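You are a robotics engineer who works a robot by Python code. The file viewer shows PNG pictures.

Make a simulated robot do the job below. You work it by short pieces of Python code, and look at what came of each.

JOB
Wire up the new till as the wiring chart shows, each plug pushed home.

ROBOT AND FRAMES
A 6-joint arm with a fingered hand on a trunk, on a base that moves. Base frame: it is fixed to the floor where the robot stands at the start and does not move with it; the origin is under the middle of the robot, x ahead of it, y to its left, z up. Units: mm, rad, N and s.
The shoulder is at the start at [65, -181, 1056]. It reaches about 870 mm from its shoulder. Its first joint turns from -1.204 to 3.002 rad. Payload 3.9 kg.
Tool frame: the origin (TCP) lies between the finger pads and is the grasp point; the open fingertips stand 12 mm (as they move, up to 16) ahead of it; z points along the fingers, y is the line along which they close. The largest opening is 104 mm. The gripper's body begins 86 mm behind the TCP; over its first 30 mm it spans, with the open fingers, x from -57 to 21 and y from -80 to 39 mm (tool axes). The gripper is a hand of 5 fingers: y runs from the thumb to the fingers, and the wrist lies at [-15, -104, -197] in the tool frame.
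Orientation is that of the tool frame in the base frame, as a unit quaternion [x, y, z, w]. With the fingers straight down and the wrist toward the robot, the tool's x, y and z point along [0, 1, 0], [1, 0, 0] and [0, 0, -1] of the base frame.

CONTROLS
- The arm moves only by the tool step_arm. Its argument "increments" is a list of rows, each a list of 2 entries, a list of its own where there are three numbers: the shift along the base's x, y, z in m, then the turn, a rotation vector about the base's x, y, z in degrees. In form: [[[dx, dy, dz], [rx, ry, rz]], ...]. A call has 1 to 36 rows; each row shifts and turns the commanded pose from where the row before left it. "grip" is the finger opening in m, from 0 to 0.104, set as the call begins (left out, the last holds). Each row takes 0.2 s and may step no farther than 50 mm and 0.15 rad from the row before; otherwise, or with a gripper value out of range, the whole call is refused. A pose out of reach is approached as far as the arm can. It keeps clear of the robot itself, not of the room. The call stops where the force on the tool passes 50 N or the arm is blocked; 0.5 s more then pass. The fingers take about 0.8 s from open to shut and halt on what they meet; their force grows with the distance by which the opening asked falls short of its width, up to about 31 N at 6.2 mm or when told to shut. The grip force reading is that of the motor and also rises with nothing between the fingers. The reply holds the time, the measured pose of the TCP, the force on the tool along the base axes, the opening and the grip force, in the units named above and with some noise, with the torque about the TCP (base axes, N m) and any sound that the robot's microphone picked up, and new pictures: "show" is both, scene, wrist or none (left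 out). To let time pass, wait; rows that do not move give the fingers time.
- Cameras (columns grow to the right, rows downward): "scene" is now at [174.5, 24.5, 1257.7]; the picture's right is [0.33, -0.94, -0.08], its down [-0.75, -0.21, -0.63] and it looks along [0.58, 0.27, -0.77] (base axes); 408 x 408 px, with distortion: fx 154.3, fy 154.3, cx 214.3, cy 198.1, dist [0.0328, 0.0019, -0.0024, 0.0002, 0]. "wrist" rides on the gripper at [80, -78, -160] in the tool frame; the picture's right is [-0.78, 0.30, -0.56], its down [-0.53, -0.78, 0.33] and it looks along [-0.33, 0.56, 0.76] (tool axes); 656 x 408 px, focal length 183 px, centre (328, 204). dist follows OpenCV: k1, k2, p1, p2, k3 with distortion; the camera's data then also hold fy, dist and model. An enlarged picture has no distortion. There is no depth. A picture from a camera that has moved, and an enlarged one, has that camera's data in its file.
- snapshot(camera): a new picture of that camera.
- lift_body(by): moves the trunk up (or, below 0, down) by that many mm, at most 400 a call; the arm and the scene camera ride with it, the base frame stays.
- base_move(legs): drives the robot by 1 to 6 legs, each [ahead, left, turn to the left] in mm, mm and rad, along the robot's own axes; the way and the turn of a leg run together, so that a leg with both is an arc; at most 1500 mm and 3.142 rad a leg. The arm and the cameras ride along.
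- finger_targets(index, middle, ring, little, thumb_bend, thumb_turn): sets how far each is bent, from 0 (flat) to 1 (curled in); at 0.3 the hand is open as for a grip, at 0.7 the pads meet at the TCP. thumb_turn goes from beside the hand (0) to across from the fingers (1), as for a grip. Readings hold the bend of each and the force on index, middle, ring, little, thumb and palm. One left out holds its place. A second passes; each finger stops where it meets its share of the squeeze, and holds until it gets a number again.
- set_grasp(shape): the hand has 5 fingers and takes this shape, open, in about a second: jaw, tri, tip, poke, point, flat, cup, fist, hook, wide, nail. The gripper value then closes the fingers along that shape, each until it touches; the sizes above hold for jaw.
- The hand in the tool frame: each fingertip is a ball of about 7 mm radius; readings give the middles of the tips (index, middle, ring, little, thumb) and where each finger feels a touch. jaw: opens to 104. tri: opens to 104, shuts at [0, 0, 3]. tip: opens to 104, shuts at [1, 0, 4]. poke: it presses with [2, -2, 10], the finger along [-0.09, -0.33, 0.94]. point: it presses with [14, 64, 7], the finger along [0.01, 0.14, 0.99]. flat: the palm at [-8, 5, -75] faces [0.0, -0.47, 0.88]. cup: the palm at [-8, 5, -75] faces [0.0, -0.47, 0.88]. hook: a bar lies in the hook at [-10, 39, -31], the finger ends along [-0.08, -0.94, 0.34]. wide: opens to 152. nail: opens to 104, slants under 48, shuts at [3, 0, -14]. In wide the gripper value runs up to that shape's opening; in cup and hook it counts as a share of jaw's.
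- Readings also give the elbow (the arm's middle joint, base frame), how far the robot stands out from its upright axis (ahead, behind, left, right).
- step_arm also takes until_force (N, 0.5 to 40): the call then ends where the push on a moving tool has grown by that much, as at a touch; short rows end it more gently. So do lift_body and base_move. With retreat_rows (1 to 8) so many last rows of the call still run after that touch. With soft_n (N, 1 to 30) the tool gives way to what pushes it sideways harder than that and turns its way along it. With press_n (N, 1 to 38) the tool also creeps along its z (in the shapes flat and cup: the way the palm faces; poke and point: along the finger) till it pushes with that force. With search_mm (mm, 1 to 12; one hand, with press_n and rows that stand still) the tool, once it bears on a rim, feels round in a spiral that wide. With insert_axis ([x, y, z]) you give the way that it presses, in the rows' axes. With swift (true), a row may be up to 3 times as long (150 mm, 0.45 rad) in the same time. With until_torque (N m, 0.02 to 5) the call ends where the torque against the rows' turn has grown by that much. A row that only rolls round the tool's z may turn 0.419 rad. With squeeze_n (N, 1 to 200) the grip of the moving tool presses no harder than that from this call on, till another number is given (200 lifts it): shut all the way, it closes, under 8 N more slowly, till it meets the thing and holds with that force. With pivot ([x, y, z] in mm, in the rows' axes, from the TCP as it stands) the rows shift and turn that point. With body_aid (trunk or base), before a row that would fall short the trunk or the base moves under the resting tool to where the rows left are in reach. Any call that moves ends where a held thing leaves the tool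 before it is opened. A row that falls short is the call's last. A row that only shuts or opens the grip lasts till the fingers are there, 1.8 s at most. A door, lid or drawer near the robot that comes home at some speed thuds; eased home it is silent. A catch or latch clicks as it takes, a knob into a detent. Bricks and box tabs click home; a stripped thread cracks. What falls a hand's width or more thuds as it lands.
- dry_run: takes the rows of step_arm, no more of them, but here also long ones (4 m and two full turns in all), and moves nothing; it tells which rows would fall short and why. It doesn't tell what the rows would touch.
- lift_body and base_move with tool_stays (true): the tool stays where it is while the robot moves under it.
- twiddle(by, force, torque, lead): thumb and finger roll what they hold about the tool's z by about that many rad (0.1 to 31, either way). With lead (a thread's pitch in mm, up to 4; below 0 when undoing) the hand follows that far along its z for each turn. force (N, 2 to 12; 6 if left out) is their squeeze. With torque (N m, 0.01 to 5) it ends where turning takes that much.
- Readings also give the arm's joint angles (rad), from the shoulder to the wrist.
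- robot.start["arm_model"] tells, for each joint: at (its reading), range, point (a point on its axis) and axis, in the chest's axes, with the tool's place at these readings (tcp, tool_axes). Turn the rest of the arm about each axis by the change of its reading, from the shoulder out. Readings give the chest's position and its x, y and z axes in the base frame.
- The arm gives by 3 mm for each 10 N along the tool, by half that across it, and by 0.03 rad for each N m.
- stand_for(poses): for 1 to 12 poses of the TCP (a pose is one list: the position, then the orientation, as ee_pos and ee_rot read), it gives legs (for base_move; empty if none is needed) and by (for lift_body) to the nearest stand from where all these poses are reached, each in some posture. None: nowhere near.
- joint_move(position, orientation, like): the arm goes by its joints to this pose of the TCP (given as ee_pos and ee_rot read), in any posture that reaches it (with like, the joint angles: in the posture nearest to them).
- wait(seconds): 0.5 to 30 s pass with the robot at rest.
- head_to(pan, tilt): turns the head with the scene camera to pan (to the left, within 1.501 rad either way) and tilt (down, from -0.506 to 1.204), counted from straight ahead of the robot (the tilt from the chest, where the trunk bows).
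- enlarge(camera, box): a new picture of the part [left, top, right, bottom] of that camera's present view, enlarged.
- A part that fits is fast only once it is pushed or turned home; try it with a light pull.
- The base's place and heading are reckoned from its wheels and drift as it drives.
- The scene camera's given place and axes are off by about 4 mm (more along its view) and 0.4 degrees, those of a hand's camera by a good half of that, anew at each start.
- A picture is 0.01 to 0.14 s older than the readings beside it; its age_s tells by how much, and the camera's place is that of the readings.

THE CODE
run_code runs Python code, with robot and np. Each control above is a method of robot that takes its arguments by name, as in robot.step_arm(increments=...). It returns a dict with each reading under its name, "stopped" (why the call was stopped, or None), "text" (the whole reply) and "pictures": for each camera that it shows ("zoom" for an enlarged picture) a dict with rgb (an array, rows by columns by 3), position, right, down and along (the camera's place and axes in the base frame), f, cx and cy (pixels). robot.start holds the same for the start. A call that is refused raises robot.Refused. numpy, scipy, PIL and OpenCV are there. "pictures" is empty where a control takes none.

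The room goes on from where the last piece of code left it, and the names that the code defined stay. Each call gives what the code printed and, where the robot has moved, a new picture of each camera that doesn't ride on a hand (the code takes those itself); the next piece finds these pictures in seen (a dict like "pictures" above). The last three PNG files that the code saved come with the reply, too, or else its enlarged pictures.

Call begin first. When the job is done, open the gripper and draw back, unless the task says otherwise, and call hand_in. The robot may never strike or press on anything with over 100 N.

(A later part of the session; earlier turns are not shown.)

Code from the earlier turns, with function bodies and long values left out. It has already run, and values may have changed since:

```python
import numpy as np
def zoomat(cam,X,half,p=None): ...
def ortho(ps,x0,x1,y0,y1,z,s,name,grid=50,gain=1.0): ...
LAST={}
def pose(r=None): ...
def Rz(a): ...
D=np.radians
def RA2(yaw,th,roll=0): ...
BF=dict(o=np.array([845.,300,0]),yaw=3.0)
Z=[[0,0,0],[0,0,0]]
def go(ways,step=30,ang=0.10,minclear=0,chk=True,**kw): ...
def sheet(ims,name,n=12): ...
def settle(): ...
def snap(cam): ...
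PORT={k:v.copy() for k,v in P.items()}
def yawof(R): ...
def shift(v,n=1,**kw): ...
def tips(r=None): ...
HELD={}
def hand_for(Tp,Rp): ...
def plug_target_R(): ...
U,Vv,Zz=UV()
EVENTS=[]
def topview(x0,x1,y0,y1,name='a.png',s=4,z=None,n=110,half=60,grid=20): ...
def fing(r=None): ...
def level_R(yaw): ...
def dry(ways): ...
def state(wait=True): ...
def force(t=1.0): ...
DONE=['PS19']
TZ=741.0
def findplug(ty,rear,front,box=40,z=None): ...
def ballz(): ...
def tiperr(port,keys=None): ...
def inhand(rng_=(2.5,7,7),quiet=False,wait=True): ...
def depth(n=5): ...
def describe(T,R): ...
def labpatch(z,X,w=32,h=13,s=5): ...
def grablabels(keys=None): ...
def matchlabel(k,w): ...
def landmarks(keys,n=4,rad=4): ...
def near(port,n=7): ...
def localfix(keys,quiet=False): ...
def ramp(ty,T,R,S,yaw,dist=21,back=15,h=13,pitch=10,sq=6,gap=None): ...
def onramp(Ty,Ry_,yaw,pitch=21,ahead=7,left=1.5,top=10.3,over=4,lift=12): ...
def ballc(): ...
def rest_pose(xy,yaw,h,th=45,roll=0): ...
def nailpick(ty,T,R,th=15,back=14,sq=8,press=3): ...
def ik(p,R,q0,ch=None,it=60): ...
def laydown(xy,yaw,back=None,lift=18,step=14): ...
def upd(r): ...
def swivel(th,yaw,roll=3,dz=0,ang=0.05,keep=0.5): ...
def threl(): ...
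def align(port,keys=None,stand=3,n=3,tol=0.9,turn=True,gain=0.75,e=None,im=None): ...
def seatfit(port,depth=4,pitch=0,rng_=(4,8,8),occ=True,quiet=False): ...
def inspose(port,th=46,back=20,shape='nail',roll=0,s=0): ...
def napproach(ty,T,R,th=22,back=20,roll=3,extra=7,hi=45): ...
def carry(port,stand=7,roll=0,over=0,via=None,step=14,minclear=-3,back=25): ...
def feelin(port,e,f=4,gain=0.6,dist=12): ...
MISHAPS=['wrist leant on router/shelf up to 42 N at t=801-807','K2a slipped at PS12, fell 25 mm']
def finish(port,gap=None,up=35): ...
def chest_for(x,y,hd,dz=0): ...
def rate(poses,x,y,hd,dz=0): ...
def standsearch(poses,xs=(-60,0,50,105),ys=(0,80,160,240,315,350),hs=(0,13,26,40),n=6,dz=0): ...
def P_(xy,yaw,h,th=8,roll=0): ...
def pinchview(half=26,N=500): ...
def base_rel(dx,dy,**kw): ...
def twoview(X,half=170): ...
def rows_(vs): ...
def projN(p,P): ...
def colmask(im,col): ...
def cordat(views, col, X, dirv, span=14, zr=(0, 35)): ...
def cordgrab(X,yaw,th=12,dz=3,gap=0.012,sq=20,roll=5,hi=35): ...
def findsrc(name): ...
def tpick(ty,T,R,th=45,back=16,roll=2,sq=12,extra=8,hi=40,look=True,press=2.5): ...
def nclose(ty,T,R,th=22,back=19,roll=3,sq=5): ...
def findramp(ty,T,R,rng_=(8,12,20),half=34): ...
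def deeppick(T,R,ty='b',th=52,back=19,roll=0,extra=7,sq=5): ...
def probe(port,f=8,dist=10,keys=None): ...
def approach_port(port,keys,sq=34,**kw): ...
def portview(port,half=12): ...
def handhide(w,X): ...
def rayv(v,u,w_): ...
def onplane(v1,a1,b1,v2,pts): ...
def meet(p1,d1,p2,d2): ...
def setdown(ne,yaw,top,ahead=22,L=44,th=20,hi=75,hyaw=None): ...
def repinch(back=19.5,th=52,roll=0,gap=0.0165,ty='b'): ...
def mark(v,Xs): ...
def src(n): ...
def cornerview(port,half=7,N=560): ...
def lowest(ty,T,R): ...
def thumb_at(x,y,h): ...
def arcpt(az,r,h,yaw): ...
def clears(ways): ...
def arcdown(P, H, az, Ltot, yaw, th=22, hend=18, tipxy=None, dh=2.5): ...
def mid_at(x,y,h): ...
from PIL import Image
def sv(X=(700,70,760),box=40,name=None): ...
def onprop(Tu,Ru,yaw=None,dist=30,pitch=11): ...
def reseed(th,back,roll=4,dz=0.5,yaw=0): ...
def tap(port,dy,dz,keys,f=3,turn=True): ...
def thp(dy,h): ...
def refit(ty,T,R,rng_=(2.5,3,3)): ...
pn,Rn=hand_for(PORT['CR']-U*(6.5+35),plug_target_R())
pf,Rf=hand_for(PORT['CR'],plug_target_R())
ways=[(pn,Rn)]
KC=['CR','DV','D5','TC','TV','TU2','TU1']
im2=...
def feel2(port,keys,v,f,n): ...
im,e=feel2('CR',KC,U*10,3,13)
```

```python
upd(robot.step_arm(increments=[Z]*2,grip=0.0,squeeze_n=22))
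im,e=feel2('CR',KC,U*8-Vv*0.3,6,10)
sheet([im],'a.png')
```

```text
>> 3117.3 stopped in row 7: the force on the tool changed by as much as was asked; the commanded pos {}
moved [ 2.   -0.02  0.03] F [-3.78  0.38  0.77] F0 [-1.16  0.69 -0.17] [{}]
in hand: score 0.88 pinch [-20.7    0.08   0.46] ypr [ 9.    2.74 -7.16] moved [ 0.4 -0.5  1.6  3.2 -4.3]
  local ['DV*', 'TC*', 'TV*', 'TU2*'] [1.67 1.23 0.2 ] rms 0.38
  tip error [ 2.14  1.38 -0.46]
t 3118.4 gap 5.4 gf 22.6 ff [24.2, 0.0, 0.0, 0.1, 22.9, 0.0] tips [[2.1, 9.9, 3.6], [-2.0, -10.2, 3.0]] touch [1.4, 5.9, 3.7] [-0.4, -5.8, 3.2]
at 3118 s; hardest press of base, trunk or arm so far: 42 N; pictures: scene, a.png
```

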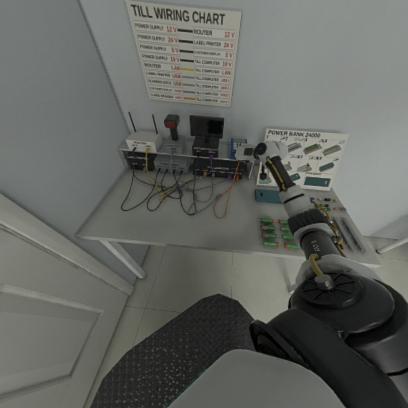

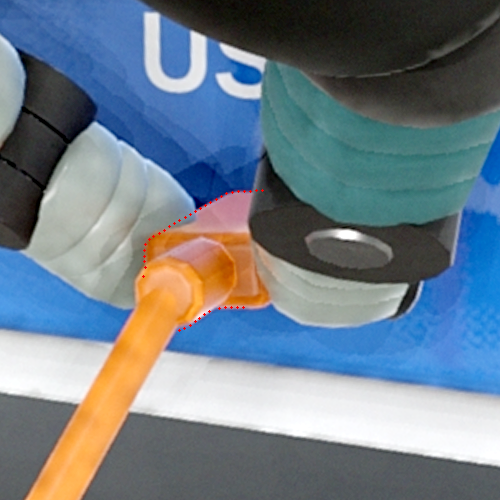

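```python
shift(Vv*1.5-Zz*0.7,3,hold=1);print(force(0.6));im,e=tiperr('CR',KC);fing()
sheet([im,HELD['V']['rgb']],'a.png')
```

```text
[-1.58  0.3   0.25]
in hand: score 0.61 pinch [-19.54  -0.04   0.01] ypr [  9.55   0.47 -21.89] moved [-1.3  0.2 -0.   1.1 -4.7]
in hand: score 0.67 pinch [-14.98  -1.68  -0.54] ypr [ 12.33   2.04 -33.05] moved [-2.1  1.1 -0.7 -0.3 -9.1]
  local ['DV*', 'TC*', 'TV*', 'TU2*'] [-0.08  1.32  0.95] rms 0.30
  tip error [-4.11  7.38 -1.42]
t 3120.8 gap 4.9 gf 13.3 ff [10.7, 0.0, 0.0, 0.0, 9.9, 0.0] tips [[0.4, 11.2, 3.7], [0.4, -10.1, 2.9]] touch [0.2, 6.7, 4.2] [0.1, -5.1, 2.7]
at 3121 s; hardest press of base, trunk or arm so far: 42 N; pictures: scene, a.png
```

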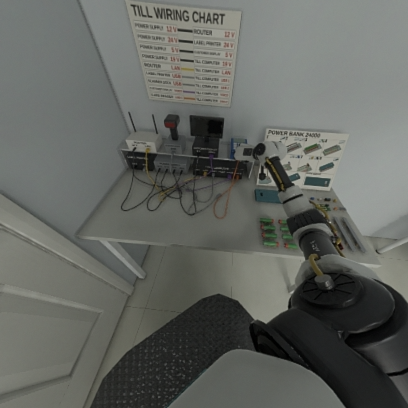

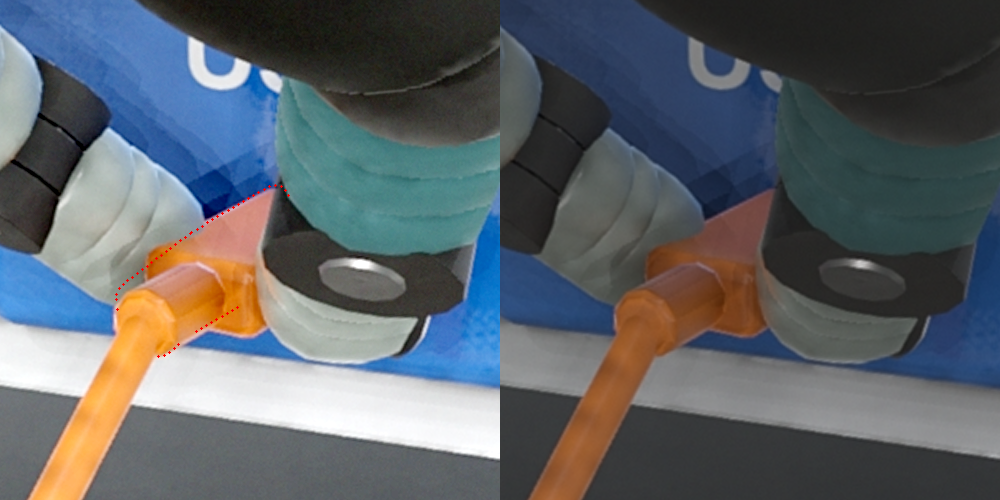

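```python
def reseed2(back,dz=0.5):
    p,Rm=pose();HELD['R']=Rm.T@Rz(D(BF['yaw']));HELD['T']=tips().mean(0)-HELD['R']@np.array([-back,0,dz])
reseed2(20.5);inhand.__defaults__=((2.5,4,4),False,True)
im,e=tiperr('CR',KC);inhand.__defaults__=((2,4,4),False,True)
sheet([im],'a.png')
```

```text
in hand: score 0.80 pinch [-20.28  -0.33   0.39] ypr [ 2.05 -2.91 -0.08] moved [-0.1  1.6 -2.7 -0.2 -0.4]
  local ['DV*', 'TC*', 'TV*', 'TU2*'] [ 0.09  0.89 -0.91] rms 0.45
  tip error [ 0.86  1.1  -0.42]
at 3122 s; hardest press of base, trunk or arm so far: 42 N; pictures: scene, a.png
```

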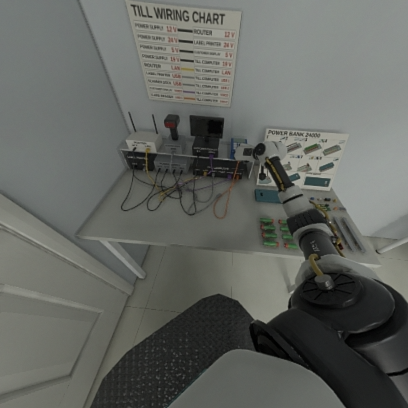

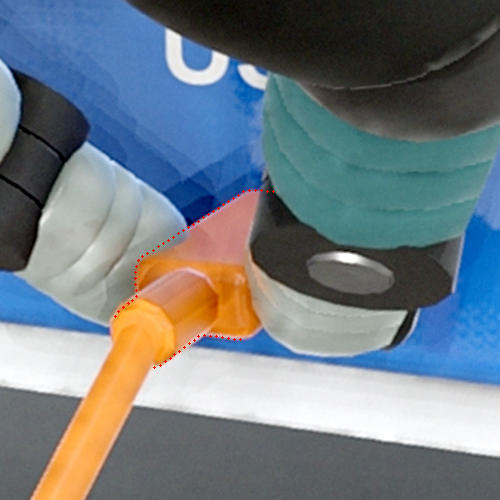

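```python
n0=len(EVENTS)
shift(Zz*0.8,1)
r=shift(U*11+Zz*0.4,13,until_force=11);print(r['wrist_force']);fing();print(EVENTS[n0:])
reseed2(19.5);im,e=tiperr('CR',KC);print(np.array(LAST['mean force'])@Rz(D(BF['yaw'])))
sheet([im],'a.png')
```

```text
>> 3125.2 stopped in row 12: the force on the tool changed by as much as was asked; the commanded po {}
[-6.2, -2.4, 1.5]
t 3125.2 gap 5.8 gf 21.6 ff [21.3, 0.1, 0.0, 0.1, 23.1, 0.0] tips [[1.8, 10.0, 4.3], [-0.9, -11.5, 3.5]] touch [1.0, 5.1, 2.4] [0.5, -5.9, 2.8]
[(3125.2, 'stopped in row 12: the force on the tool changed by as much as was asked; the commanded po', {})]
in hand: score 0.77 pinch [-18.58  -0.33  -0.07] ypr [ 2.31 -0.07 -1.72] moved [-0.7 -0.3  0.4 -0.2 -0.3]
  local ['DV*', 'TC*', 'TV*', 'TU2*'] [0.22 1.19 0.78] rms 0.30
  tip error [ 3.57  0.28 -0.17]
[-5.42 -1.14  0.94]
at 3126 s; hardest press of base, trunk or arm so far: 42 N; pictures: scene, a.png
```

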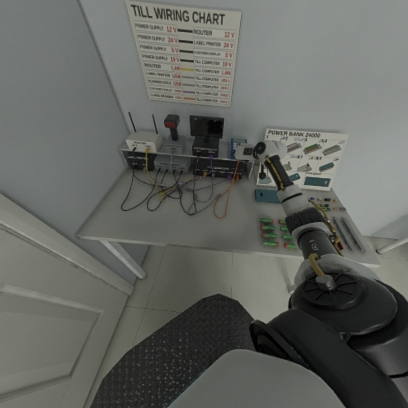

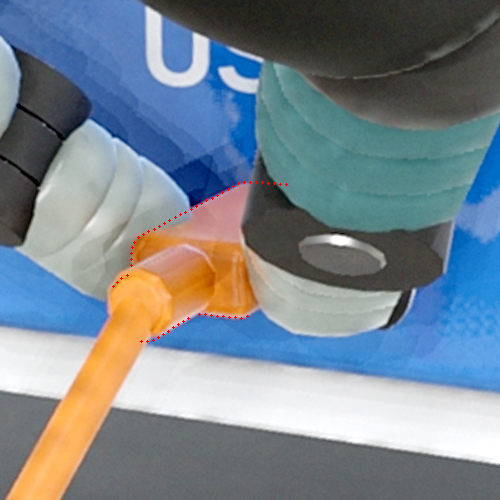

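```python
n0=len(EVENTS)
r=shift(U*10-Vv*0.8+Zz*0.5,12,until_force=9);print(r['wrist_force']);fing();print(EVENTS[n0:])
reseed2(18);im,e=tiperr('CR',KC);print(np.array(LAST['mean force'])@Rz(D(BF['yaw'])))
sheet([im],'a.png')
```

```text
>> 3128.4 stopped in row 11: the force on the tool changed by as much as was asked; the commanded po {'heard': 'snap'}
[-7.7, -1.5, -1.1]
t 3128.4 gap 5.9 gf 22.1 ff [21.4, 0.1, 0.0, 0.0, 23.2, 0.0] tips [[1.8, 10.0, 4.3], [-0.9, -11.5, 3.5]] touch [0.8, 6.2, 3.0] [0.5, -6.1, 2.3]
[(3128.4, 'stopped in row 11: the force on the tool changed by as much as was asked; the commanded po', {'heard': 'snap'})]
in hand: score 0.77 pinch [-17.74  -0.11  -0.01] ypr [ 2.23  0.73 -3.36] moved [-0.2 -0.6  1.3  0.6 -5. ]
  local ['DV*', 'TC*', 'TV*', 'TU2*'] [ 0.48  0.35 -1.98] rms 0.32
  tip error [6.06 0.3  0.26]
[-7.47 -1.31 -0.52]
at 3129 s; hardest press of base, trunk or arm so far: 42 N; pictures: scene, a.png
```

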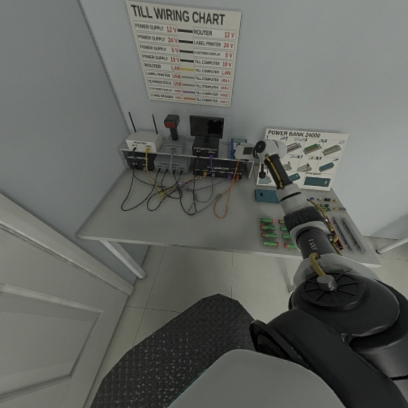

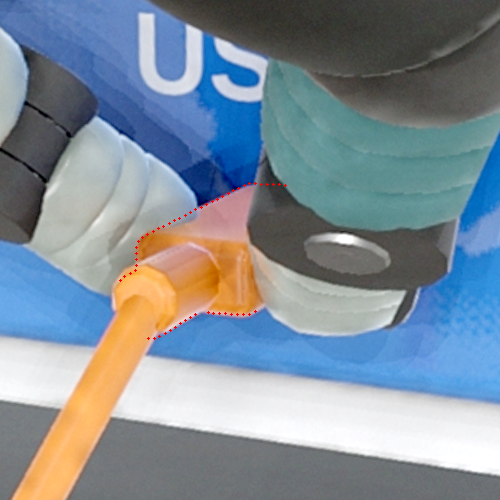

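```python
ims=finish('CR');sheet(ims,'a.png');print(len(DONE),DONE)
go([P_((770,130),-15,170,th=35,roll=4)],step=20,minclear=5);settle();_=state()
ps=topview(640,870,20,240,'b.png',s=4)
```

```text
unloaded [ 0.37 -0.8  -0.73]
17 ['PS19', 'PS24', 'P24', 'PS12', 'T19', 'TLAN', 'TU1', 'PS5', 'PUSB', 'R12', 'RLAN', 'TV', 'D5', 'DV', 'SUSB', 'TC', 'CR']
at 3140 s; hardest press of base, trunk or arm so far: 42 N; pictures: scene, a.png, b.png
```

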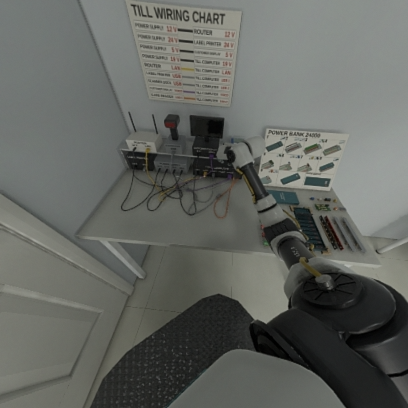

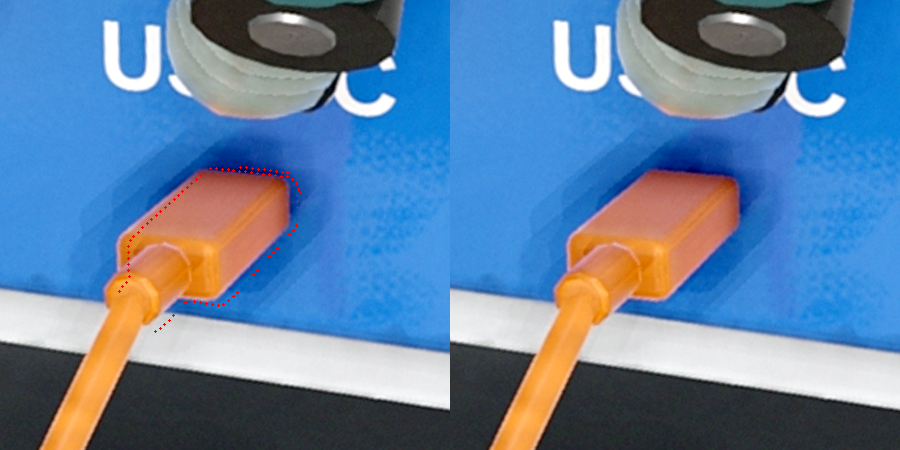

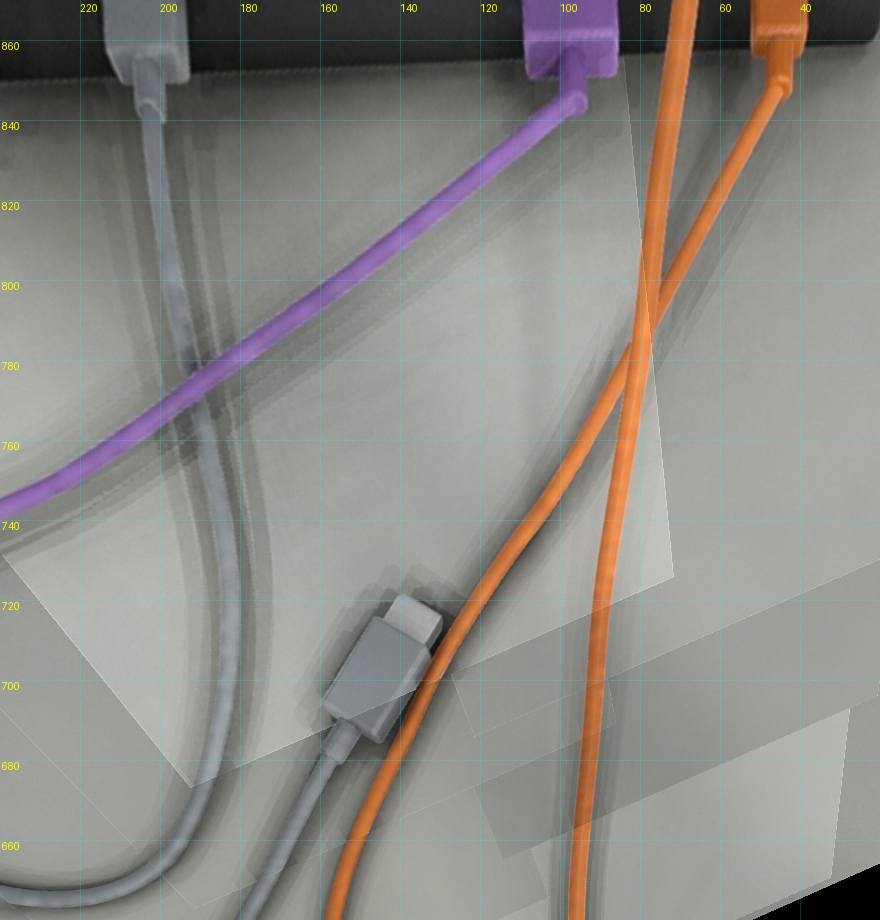

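```python
src('thumb_at');src('mid_at')
Tu,Ru,imu=findplug('u',(691,153),(712,139))
sheet([imu,sv((650,190,760),48)],'a.png')
Image.fromarray(LAST['w']['rgb']).resize((1312,816)).save('b.png')
```

```text
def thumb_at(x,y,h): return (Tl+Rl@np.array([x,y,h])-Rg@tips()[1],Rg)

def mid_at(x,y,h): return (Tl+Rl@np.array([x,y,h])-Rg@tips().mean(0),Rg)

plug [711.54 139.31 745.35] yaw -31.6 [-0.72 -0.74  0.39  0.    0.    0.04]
at 3140 s; hardest press of base, trunk or arm so far: 42 N; pictures: a.png, b.png
```

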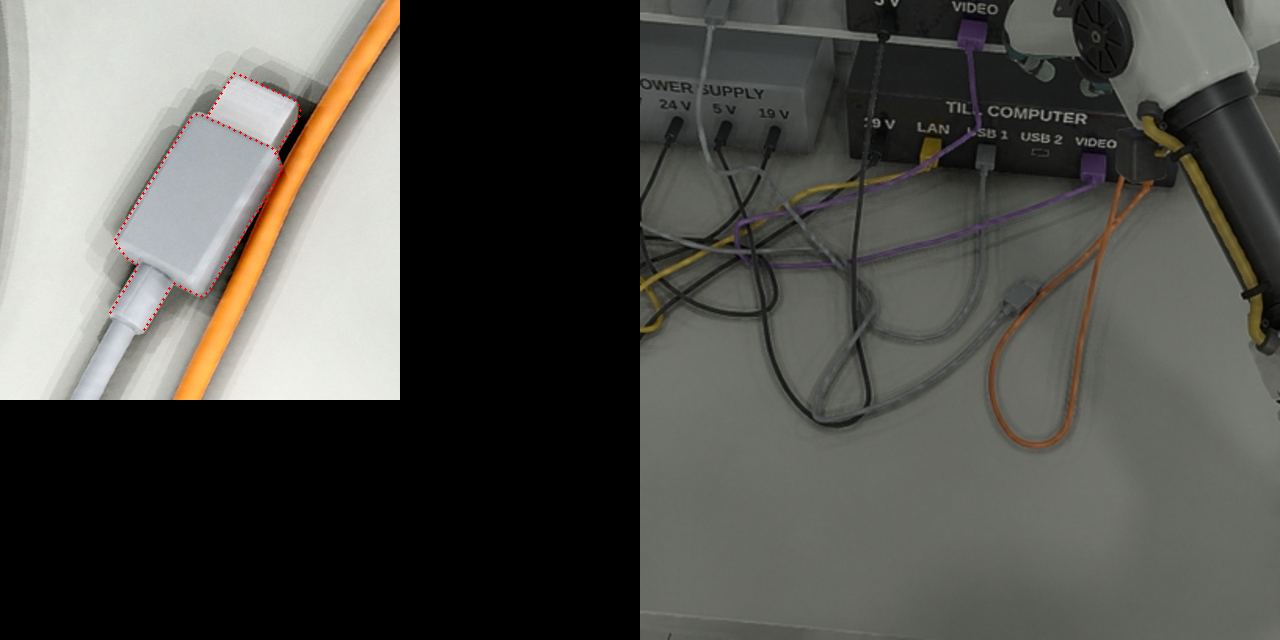

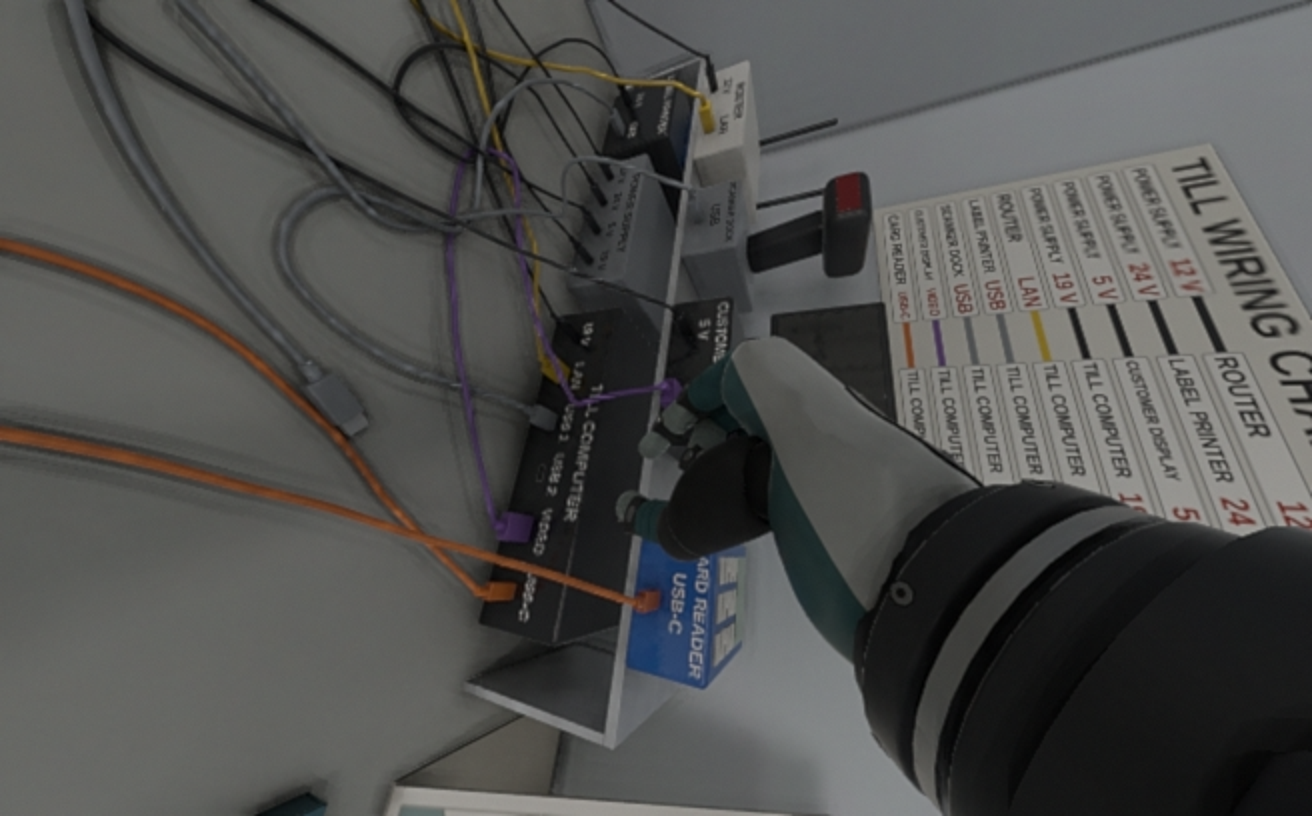

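```python
upd(robot.step_arm(increments=[Z],grip=0.024,squeeze_n=12));_=state()
Tl=np.r_[Tu[:2],TZ];Rl=level_R(yawof(Ru));Rg=RA2(yawof(Ru),42,4)
ways=[thumb_at(23,2,70),thumb_at(23,2,15)];print(dry(ways+[thumb_at(23,-40,9)]).split('\n')[0],clears(ways+[thumb_at(23,-40,9)]))
go(ways,step=16,minclear=0,until_force=3);settle();_=state();im0=pinchview(50);print(ballz())
shift([0,0,-9],9,until_force=1.5);_=state();print(ballz())
shift(Rl@np.array([0,-38,0.3]),14,until_force=4);_=state();im1=pinchview(50);print(ballz())
shift([0,0,12],3);go([mid_at(-10,0,45)],step=10,minclear=0);settle();_=state()
sheet([im0,im1,pinchview(60)],'a.png')
```

```text
every row is in reach {'table': (14.8, 'hand8')}
[20.2, 18.0]
  >> 3152.3 stopped in row 9: the force on the tool changed by as much as was asked; the commanded pos {}
[9.8, 8.0]
[10.1, 8.3]
at 3160 s; hardest press of base, trunk or arm so far: 42 N; pictures: scene, a.png
```

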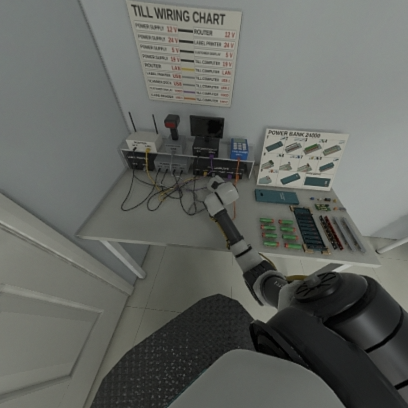

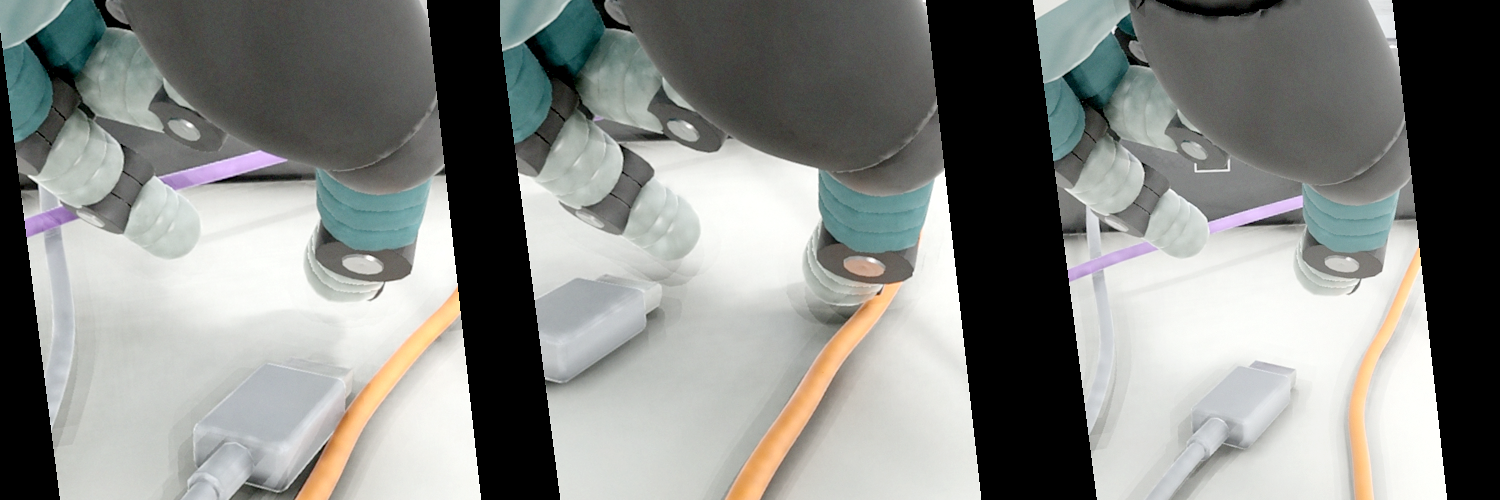

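```python
inhand.__defaults__=((2.5,7,7),False,True)
Tu,Ru,imu=findplug('u',(Tu-Ru[:,0]*25.6)[:2],Tu[:2])
im0=tpick('u',Tu,Ru,th=47,back=16,roll=2,sq=12,extra=8,press=5)
shift([0,0,9],4);upd(robot.step_arm(increments=[Z]*3,grip=0.0,squeeze_n=18));d=depth(2);im1,V=inhand();print(threl());fing()
sheet([im0,im1],'a.png')
```

```text
plug [711.08 138.65 744.33] yaw -30.3 [-0.04 -1.25 -0.09  0.    0.03  0.02]
plug [710.72 139.02 744.97] ypr [-30.43   0.71   1.12] axis height front/mid/rear [4.0, 4.2, 4.3]
  >> 3165.9 stopped in row 9: the force on the tool changed by as much as was asked; the commanded pos {}
t 3167.6 gap 8.6 gf 12.1 ff [14.3, 0.0, 0.0, 0.0, 12.3, 0.1] tips [[1.2, 10.5, 3.9], [-1.1, -14.6, 2.7]] touch [1.1, 7.3, 4.7] [0.2, -9.3, 3.8]
balls [6.6, 8.1]
touch [[1.4, 6.0, 4.4], [0.2, -9.6, 4.2]] depth [0.45 1.43] mean 0.94 gf 8.1
in hand: score 0.53 pinch [-14.8   -0.66   3.12] ypr [-28.71   1.07   2.53] moved [0.3 0.3 0.3 1.9 1.9]
47.7392634124987
t 3171.0 gap 10.0 gf 8.0 ff [8.4, 0.1, 0.0, 0.0, 8.4, 0.1] tips [[1.1, 9.7, 3.4], [-1.0, -16.5, 2.9]] touch [0.8, 5.2, 4.2] [0.0, -10.8, 3.8]
at 3171 s; hardest press of base, trunk or arm so far: 42 N; pictures: scene, a.png
```

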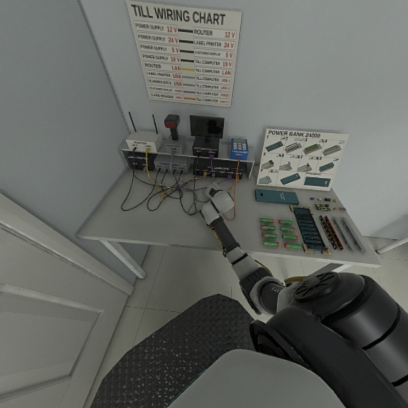

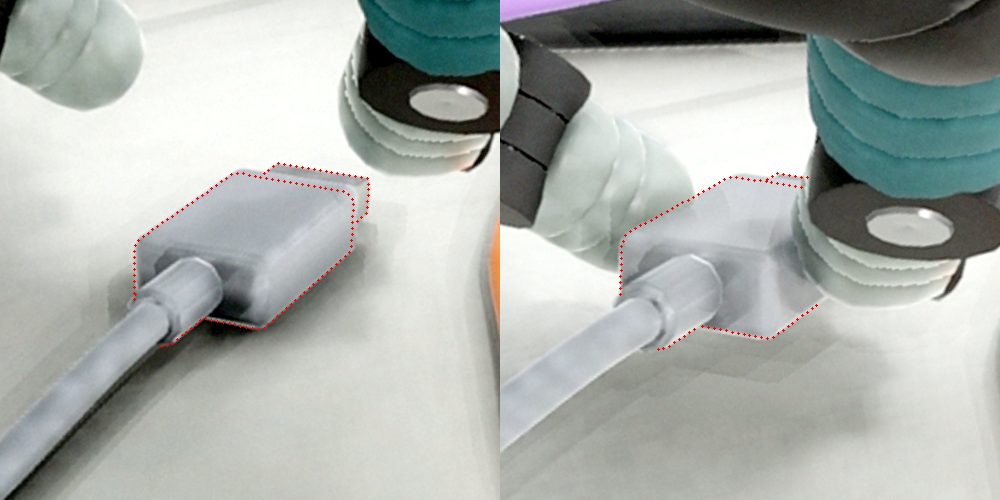

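```python
KU=['TU2','TU1','TLAN','TV','TC','DV','T19']
pn,Rn=hand_for(PORT['TU2']-U*(9+7),plug_target_R());p0,R0=pose()
print(clears([(p0+[0,0,35],R0),(pn-U*25+Zz*20,Rn),(pn,Rn)]))
carry('TU2',stand=7,over=20,step=10,minclear=0)
im,e=tiperr('TU2',keys=KU);print(threl());d=depth(2)
sheet([im,pinchview(50)]+cornerview('TU2')[1:],'a.png')
```

```text
{'table': (39.3, 'hand8'), 'lower': (30.0, 'hand12'), 'shelf': (38.6, 'hand11'), 'upper': (44.7, 'hand6')}
t 3175.6 gap 8.8 gf 7.5 ff [8.3, 0.1, 0.1, 0.0, 8.2, 0.0] tips [[1.0, 11.4, 3.8], [-1.0, -14.9, 3.3]] touch [1.3, 6.2, 3.9] [0.2, -10.2, 3.5]
in hand: score 0.77 pinch [-14.66   0.42   2.94] ypr [ 1.88 -2.24 -1.68] moved [-0.4  0.3 -2.2 -0.2 -1.5]
  local ['TV*', 'TC*'] [0.43 0.44 0.63] rms 0.18
  tip error [-5.22  0.2  -0.68]
45.235385704668246
touch [[1.2, 6.4, 4.2], [0.9, -10.6, 3.8]] depth [0.13 1.71] mean 0.92 gf 7.9
at 3177 s; hardest press of base, trunk or arm so far: 42 N; pictures: scene, a.png
```

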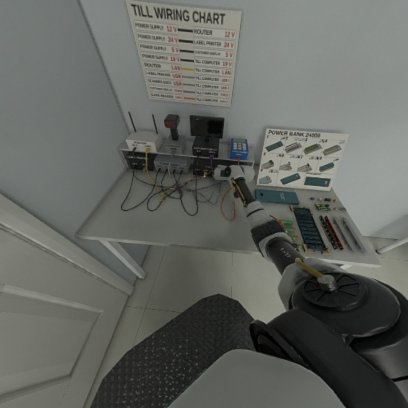

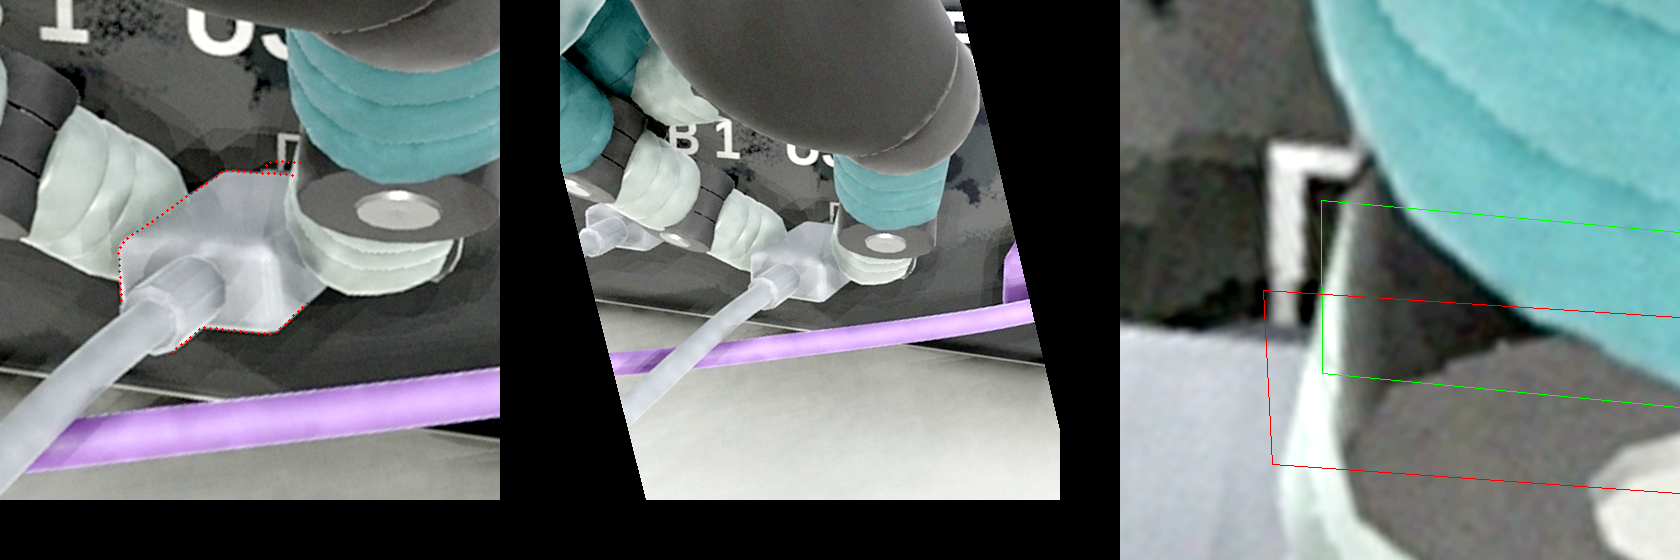

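```python
shift(Zz*0.9,1)
im,e=align('TU2',keys=KU,stand=3,n=2,tol=0.8,gain=0.8)
im2,e=feel2('TU2',KU,U*12,4,15)
sheet([im,im2]+cornerview('TU2')[1:],'a.png')
```

```text
in hand: score 0.77 pinch [-15.06   0.3    3.59] ypr [-0.77 -2.57  2.08] moved [-1.   0.5  0.  -3.   3.6]
  local ['TV*', 'TC*'] [ 0.11  0.27 -0.45] rms 0.17
  tip error [-4.85 -0.66 -0.63]
in hand: score 0.78 pinch [-15.33   0.16   3.59] ypr [ 3.29 -0.14  0.04] moved [ 0.1 -0.1  0.2  0.4  0.6]
  local ['TV*', 'TC*', 'T19*'] [ 0.48 -0.69  0.4 ] rms 0.28
  tip error [-2.56  1.82  0.61]
  >> 3183.2 stopped in row 10: the force on the tool changed by as much as was asked; the commanded po {}
moved [ 6.72  1.18 -1.94] F [-0.25 -0.04  0.03] F0 [-0.21 -0.02  0.23] [{}]
in hand: score 0.36 pinch [-18.6    0.43   1.06] ypr [ 8.59  4.34 13.48] moved [ 2.5 -3.6  5.2  1.   7.4]
in hand: score 0.38 pinch [-18.96   0.05   1.26] ypr [13.89  7.91 12.58] moved [ 0.4 -0.4  5.3  7.   1.2]
  local ['TV*', 'TC*', 'T19*'] [ 1.52  1.54 -0.68] rms 0.29
  tip error [ 6.15  5.74 -1.47]
t 3184.3 gap 0.0 gf 17.8 ff [0.0, 0.0, 0.0, 0.0, 0.0, 0.1] tips [[1.9, 2.0, 4.1], [-2.1, -6.4, 2.8]] touch None None
at 3184 s; hardest press of base, trunk or arm so far: 42 N; pictures: scene, a.png
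```

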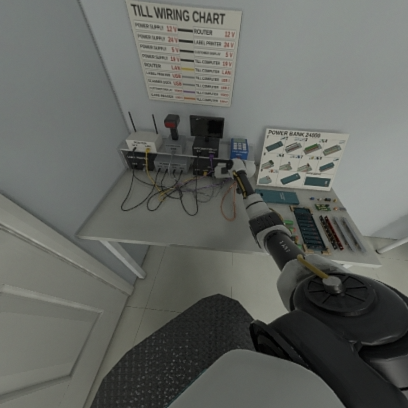

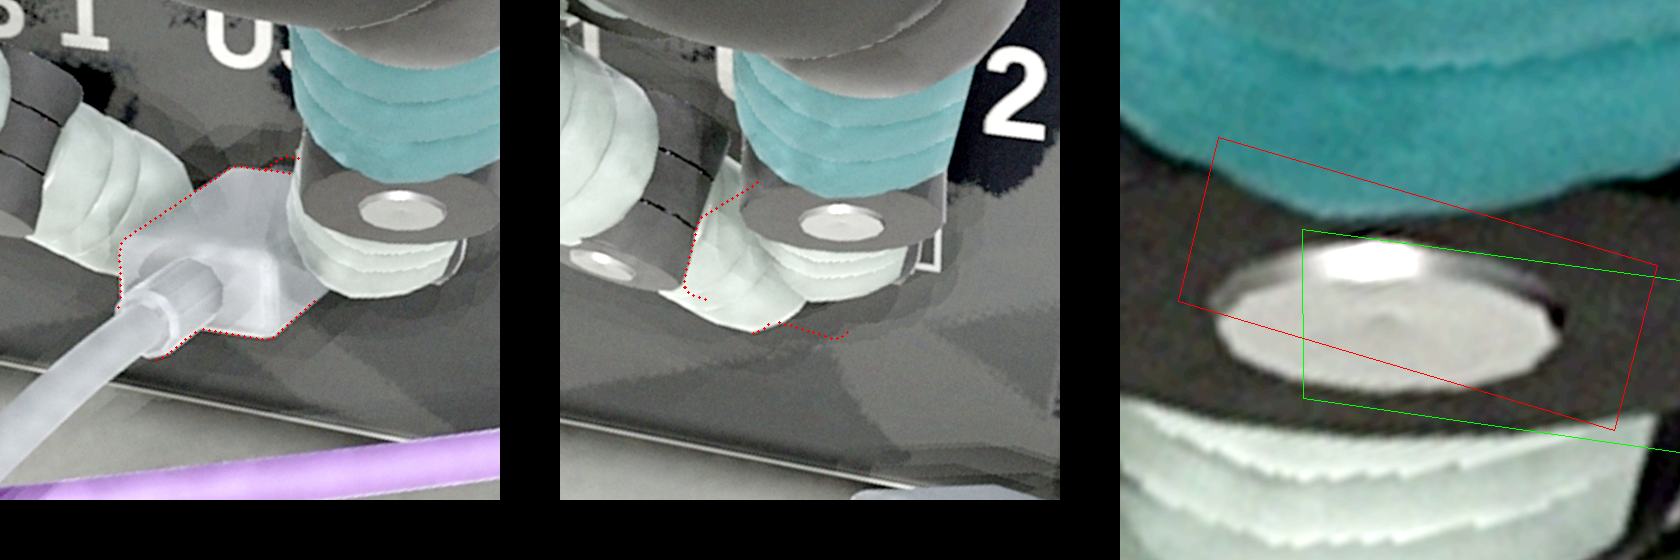

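```python
MISHAPS.append('t=3183 grey USB plug slipped from the pinch at TU2 and fell 3 cm onto the bench')
upd(robot.step_arm(increments=[Z],grip=0.02,squeeze_n=10));shift(-U*20+Zz*15,4)
go([P_((780,150),-10,95,th=38,roll=4)],step=15,minclear=5);settle();_=state()
ps=topview(700,870,50,250,'a.png',s=4.5)
Image.fromarray(LAST['w']['rgb']).resize((1312,816)).save('b.png')
```

```text
at 3189 s; hardest press of base, trunk or arm so far: 42 N; pictures: scene, a.png, b.png
```

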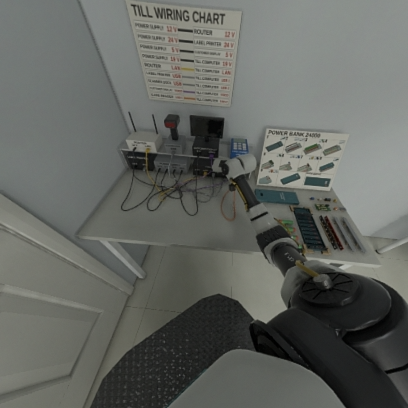

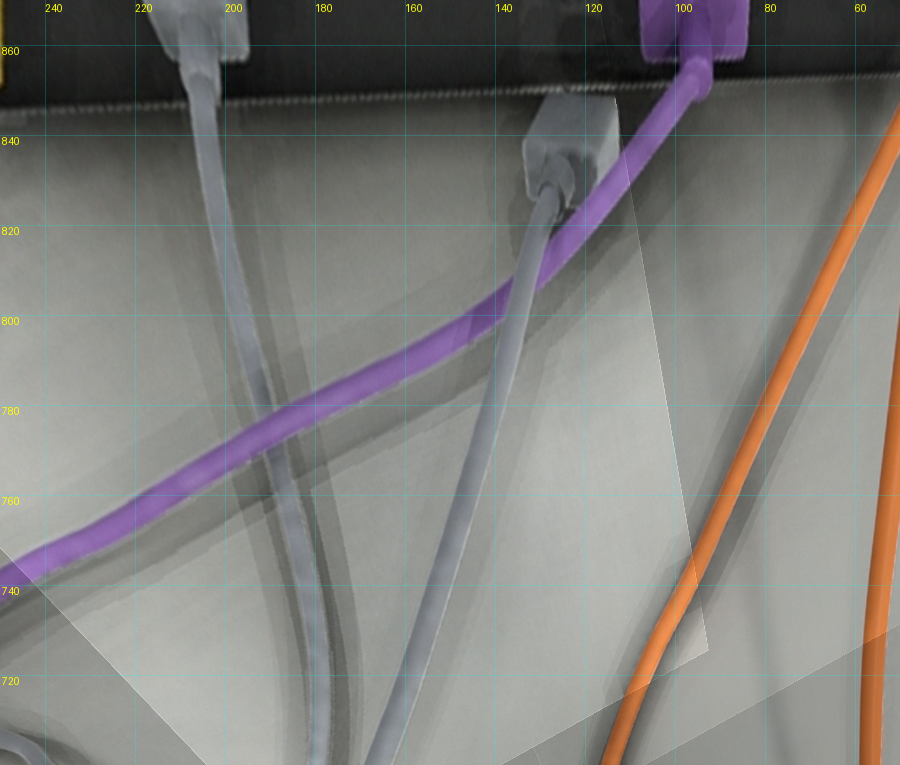

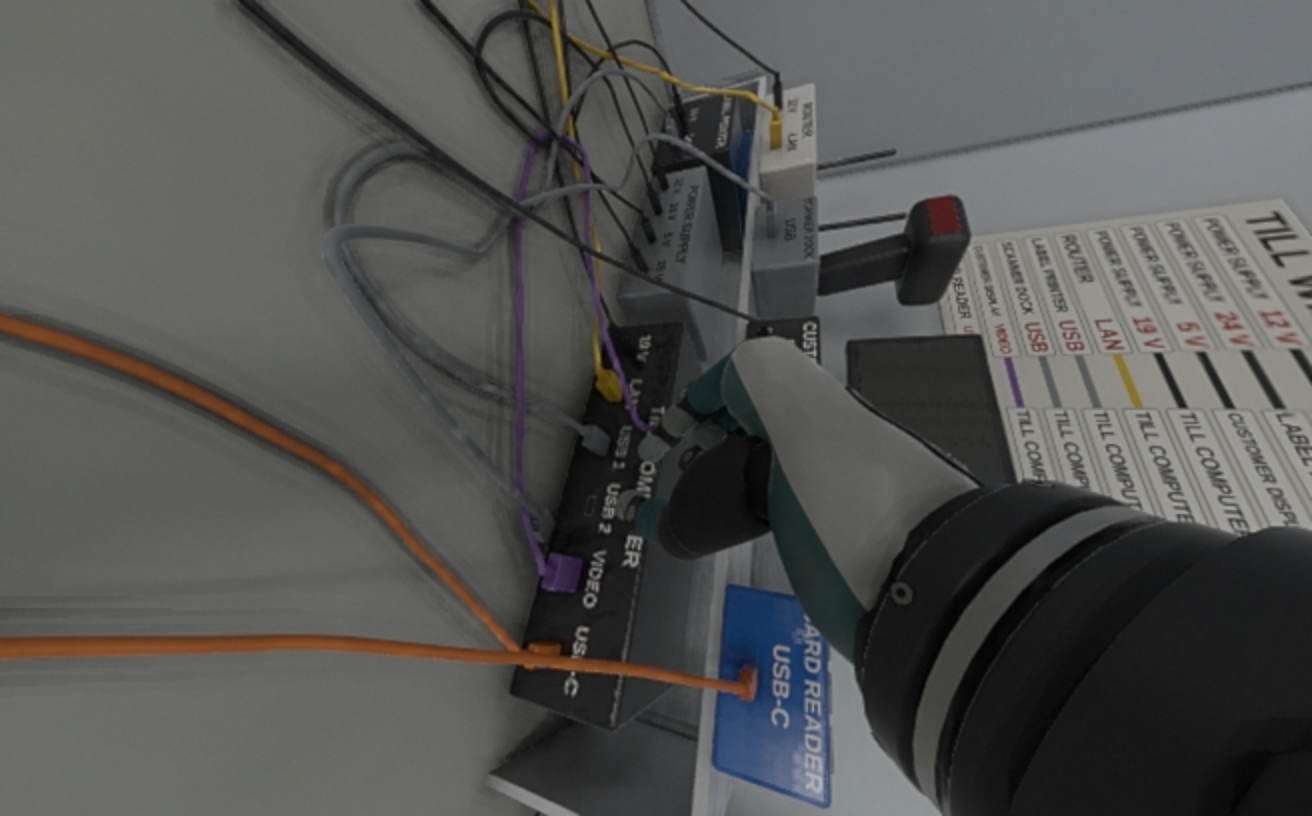

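```python
v1=zoomat('wrist',[760,146,752],40)
upd(robot.set_grasp(shape='nail'));upd(robot.step_arm(increments=[Z],grip=0.014))
go([P_((770,150),-55,90,th=30,roll=4)],step=15,minclear=5);settle();_=state()
v2=zoomat('wrist',[760,146,752],40)
ims=[]
for v in (v1,v2):
    print(v['position']);ortho([v],720,830,100,200,TZ+12,4,'t.png',grid=10,gain=1.6);ims.append(np.array(Image.open('t.png').convert('RGB')))
Image.fromarray(np.hstack(ims)).save('a.png')
import os;os.remove('t.png')
```

```text
[606.21  94.85 914.01]
[618.08 215.63 914.6 ]
at 3196 s; hardest press of base, trunk or arm so far: 42 N; pictures: scene, a.png
```

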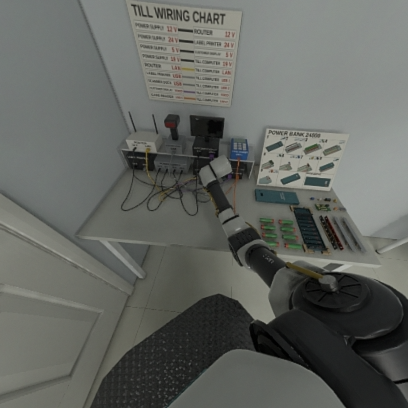

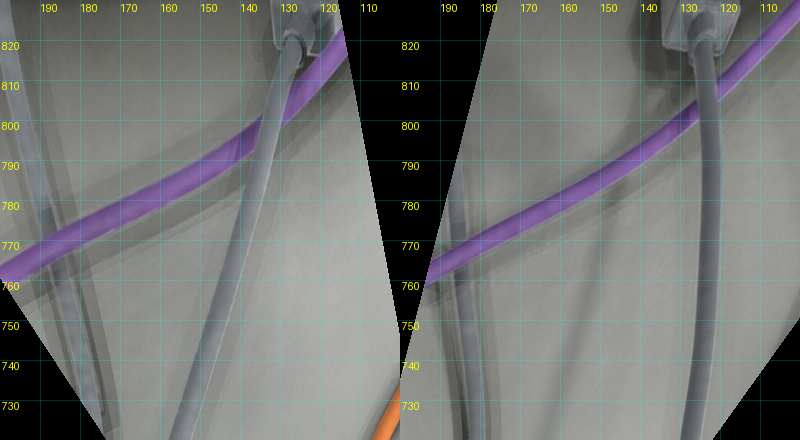

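```python
go([P_((760,134),-9,85,th=22,roll=5)],step=15,minclear=5)
im=cordgrab(np.array([760,133.7,TZ+30.6]),-9,th=22,gap=0.016,sq=20,roll=5)
sheet([im],'a.png')
```

```text
t 3203.4 gap 0.0 gf 20.0 ff [0.1, 0.0, 0.1, 0.1, 0.0, 0.0] tips [[5.0, 2.4, -14.1], [3.0, -9.0, -14.9]] touch None None
at 3203 s; hardest press of base, trunk or arm so far: 42 N; pictures: scene, a.png
```

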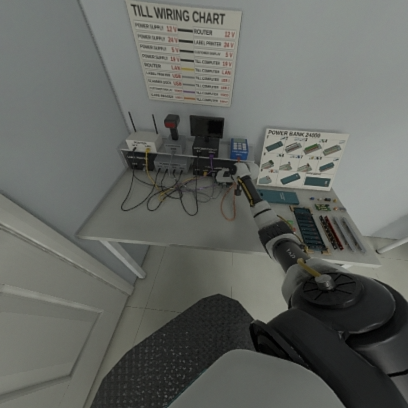

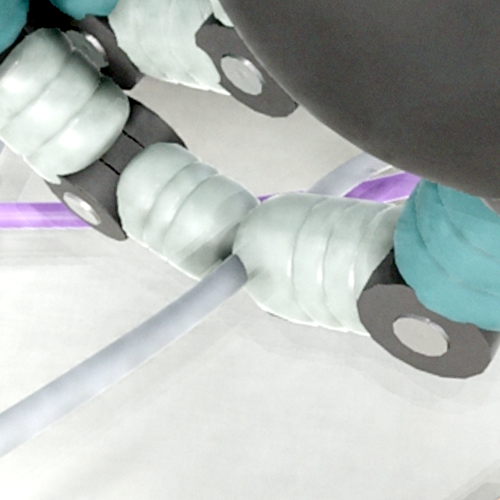

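```python
go([P_((772,134),-9,60,th=22,roll=5),P_((772,134),-9,100,th=22,roll=5),P_((715,142),-9,100,th=22,roll=5)],step=6,minclear=5,until_force=2.5);upd(robot.wait(seconds=1.5));_=state();fing()
w=LAST['w'];S=snap('scene');p,Rm=pose();H=p+Rm@tips().mean(0);print('H',H)
zs=zoomat('scene',[750,135,790],16,S);zw=zoomat('wrist',[750,135,790],60,w)
sheet([zs['rgb'],zw['rgb']],'a.png')
```

```text
t 3211.0 gap 0.0 gf 20.4 ff [0.0, 0.0, 0.0, 0.1, 0.1, 0.1] tips [[5.0, 3.4, -12.5], [3.0, -9.0, -14.9]] touch None None
H [715.42 138.61 840.98]
at 3211 s; hardest press of base, trunk or arm so far: 42 N; pictures: scene, a.png
```

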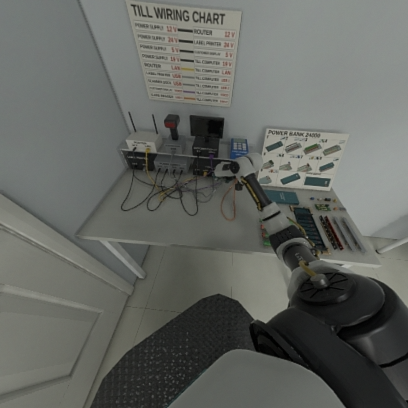

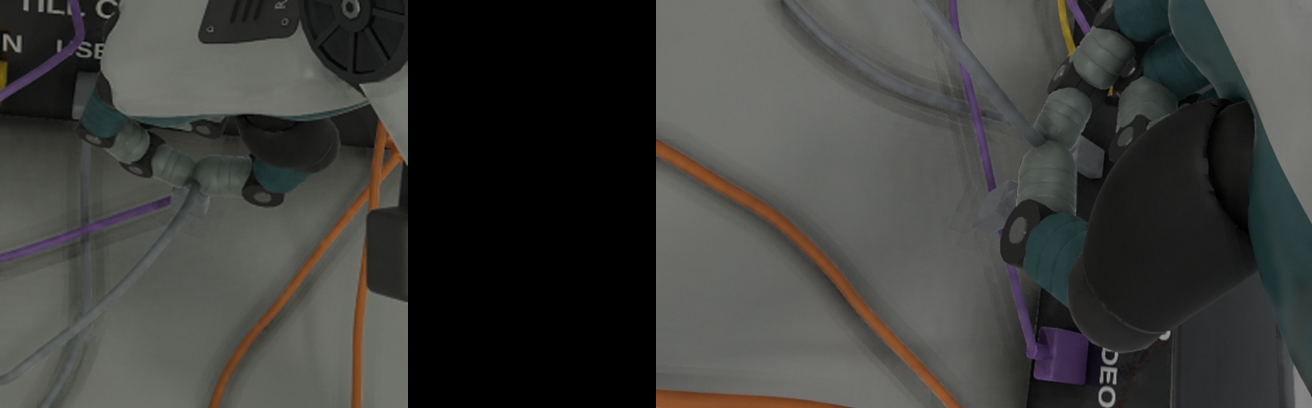

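```python
P,d=meet(zs['position'],rayv(zs,192,212),zw['position'],rayv(zw,328,215));print(P,d,H-P)
ways=arcdown(P,H,172,92,-9,th=22,hend=14,tipxy=(752,136));print([w_[0].round() for w_ in ways]);print(dry(ways).split('\n')[0],clears(ways))
if d<6 and 5<P[2]-TZ<60:
    go(ways,step=5,minclear=0,until_force=2.5);_=state();fing()
    upd(robot.step_arm(increments=[Z]*3,grip=0.016));shift([0,0,35],4)
    go([P_((735,150),-15,85,th=28,roll=4)],step=20,minclear=5);settle();_=state()
    ps=topview(640,830,60,260,'a.png',s=4)
```

```text
[774.27 139.78 765.47] 5.787182644864424 [-58.85  -1.17  75.51]
[array([701., 135., 816.]), array([701., 135., 804.]), array([694., 139., 798.]), array([688., 145., 790.]), array([681., 147., 778.]), array([674., 148., 762.]), array([670., 149., 745.])]
every row is in reach {'table': (10.1, 'hand8')}
t 3217.1 gap 0.0 gf 20.0 ff [0.0, 0.0, 0.1, 0.0, 0.1, 0.1] tips [[5.0, 3.4, -12.5], [3.0, -9.0, -14.9]] touch None None
at 3222 s; hardest press of base, trunk or arm so far: 42 N; pictures: scene, a.png
```

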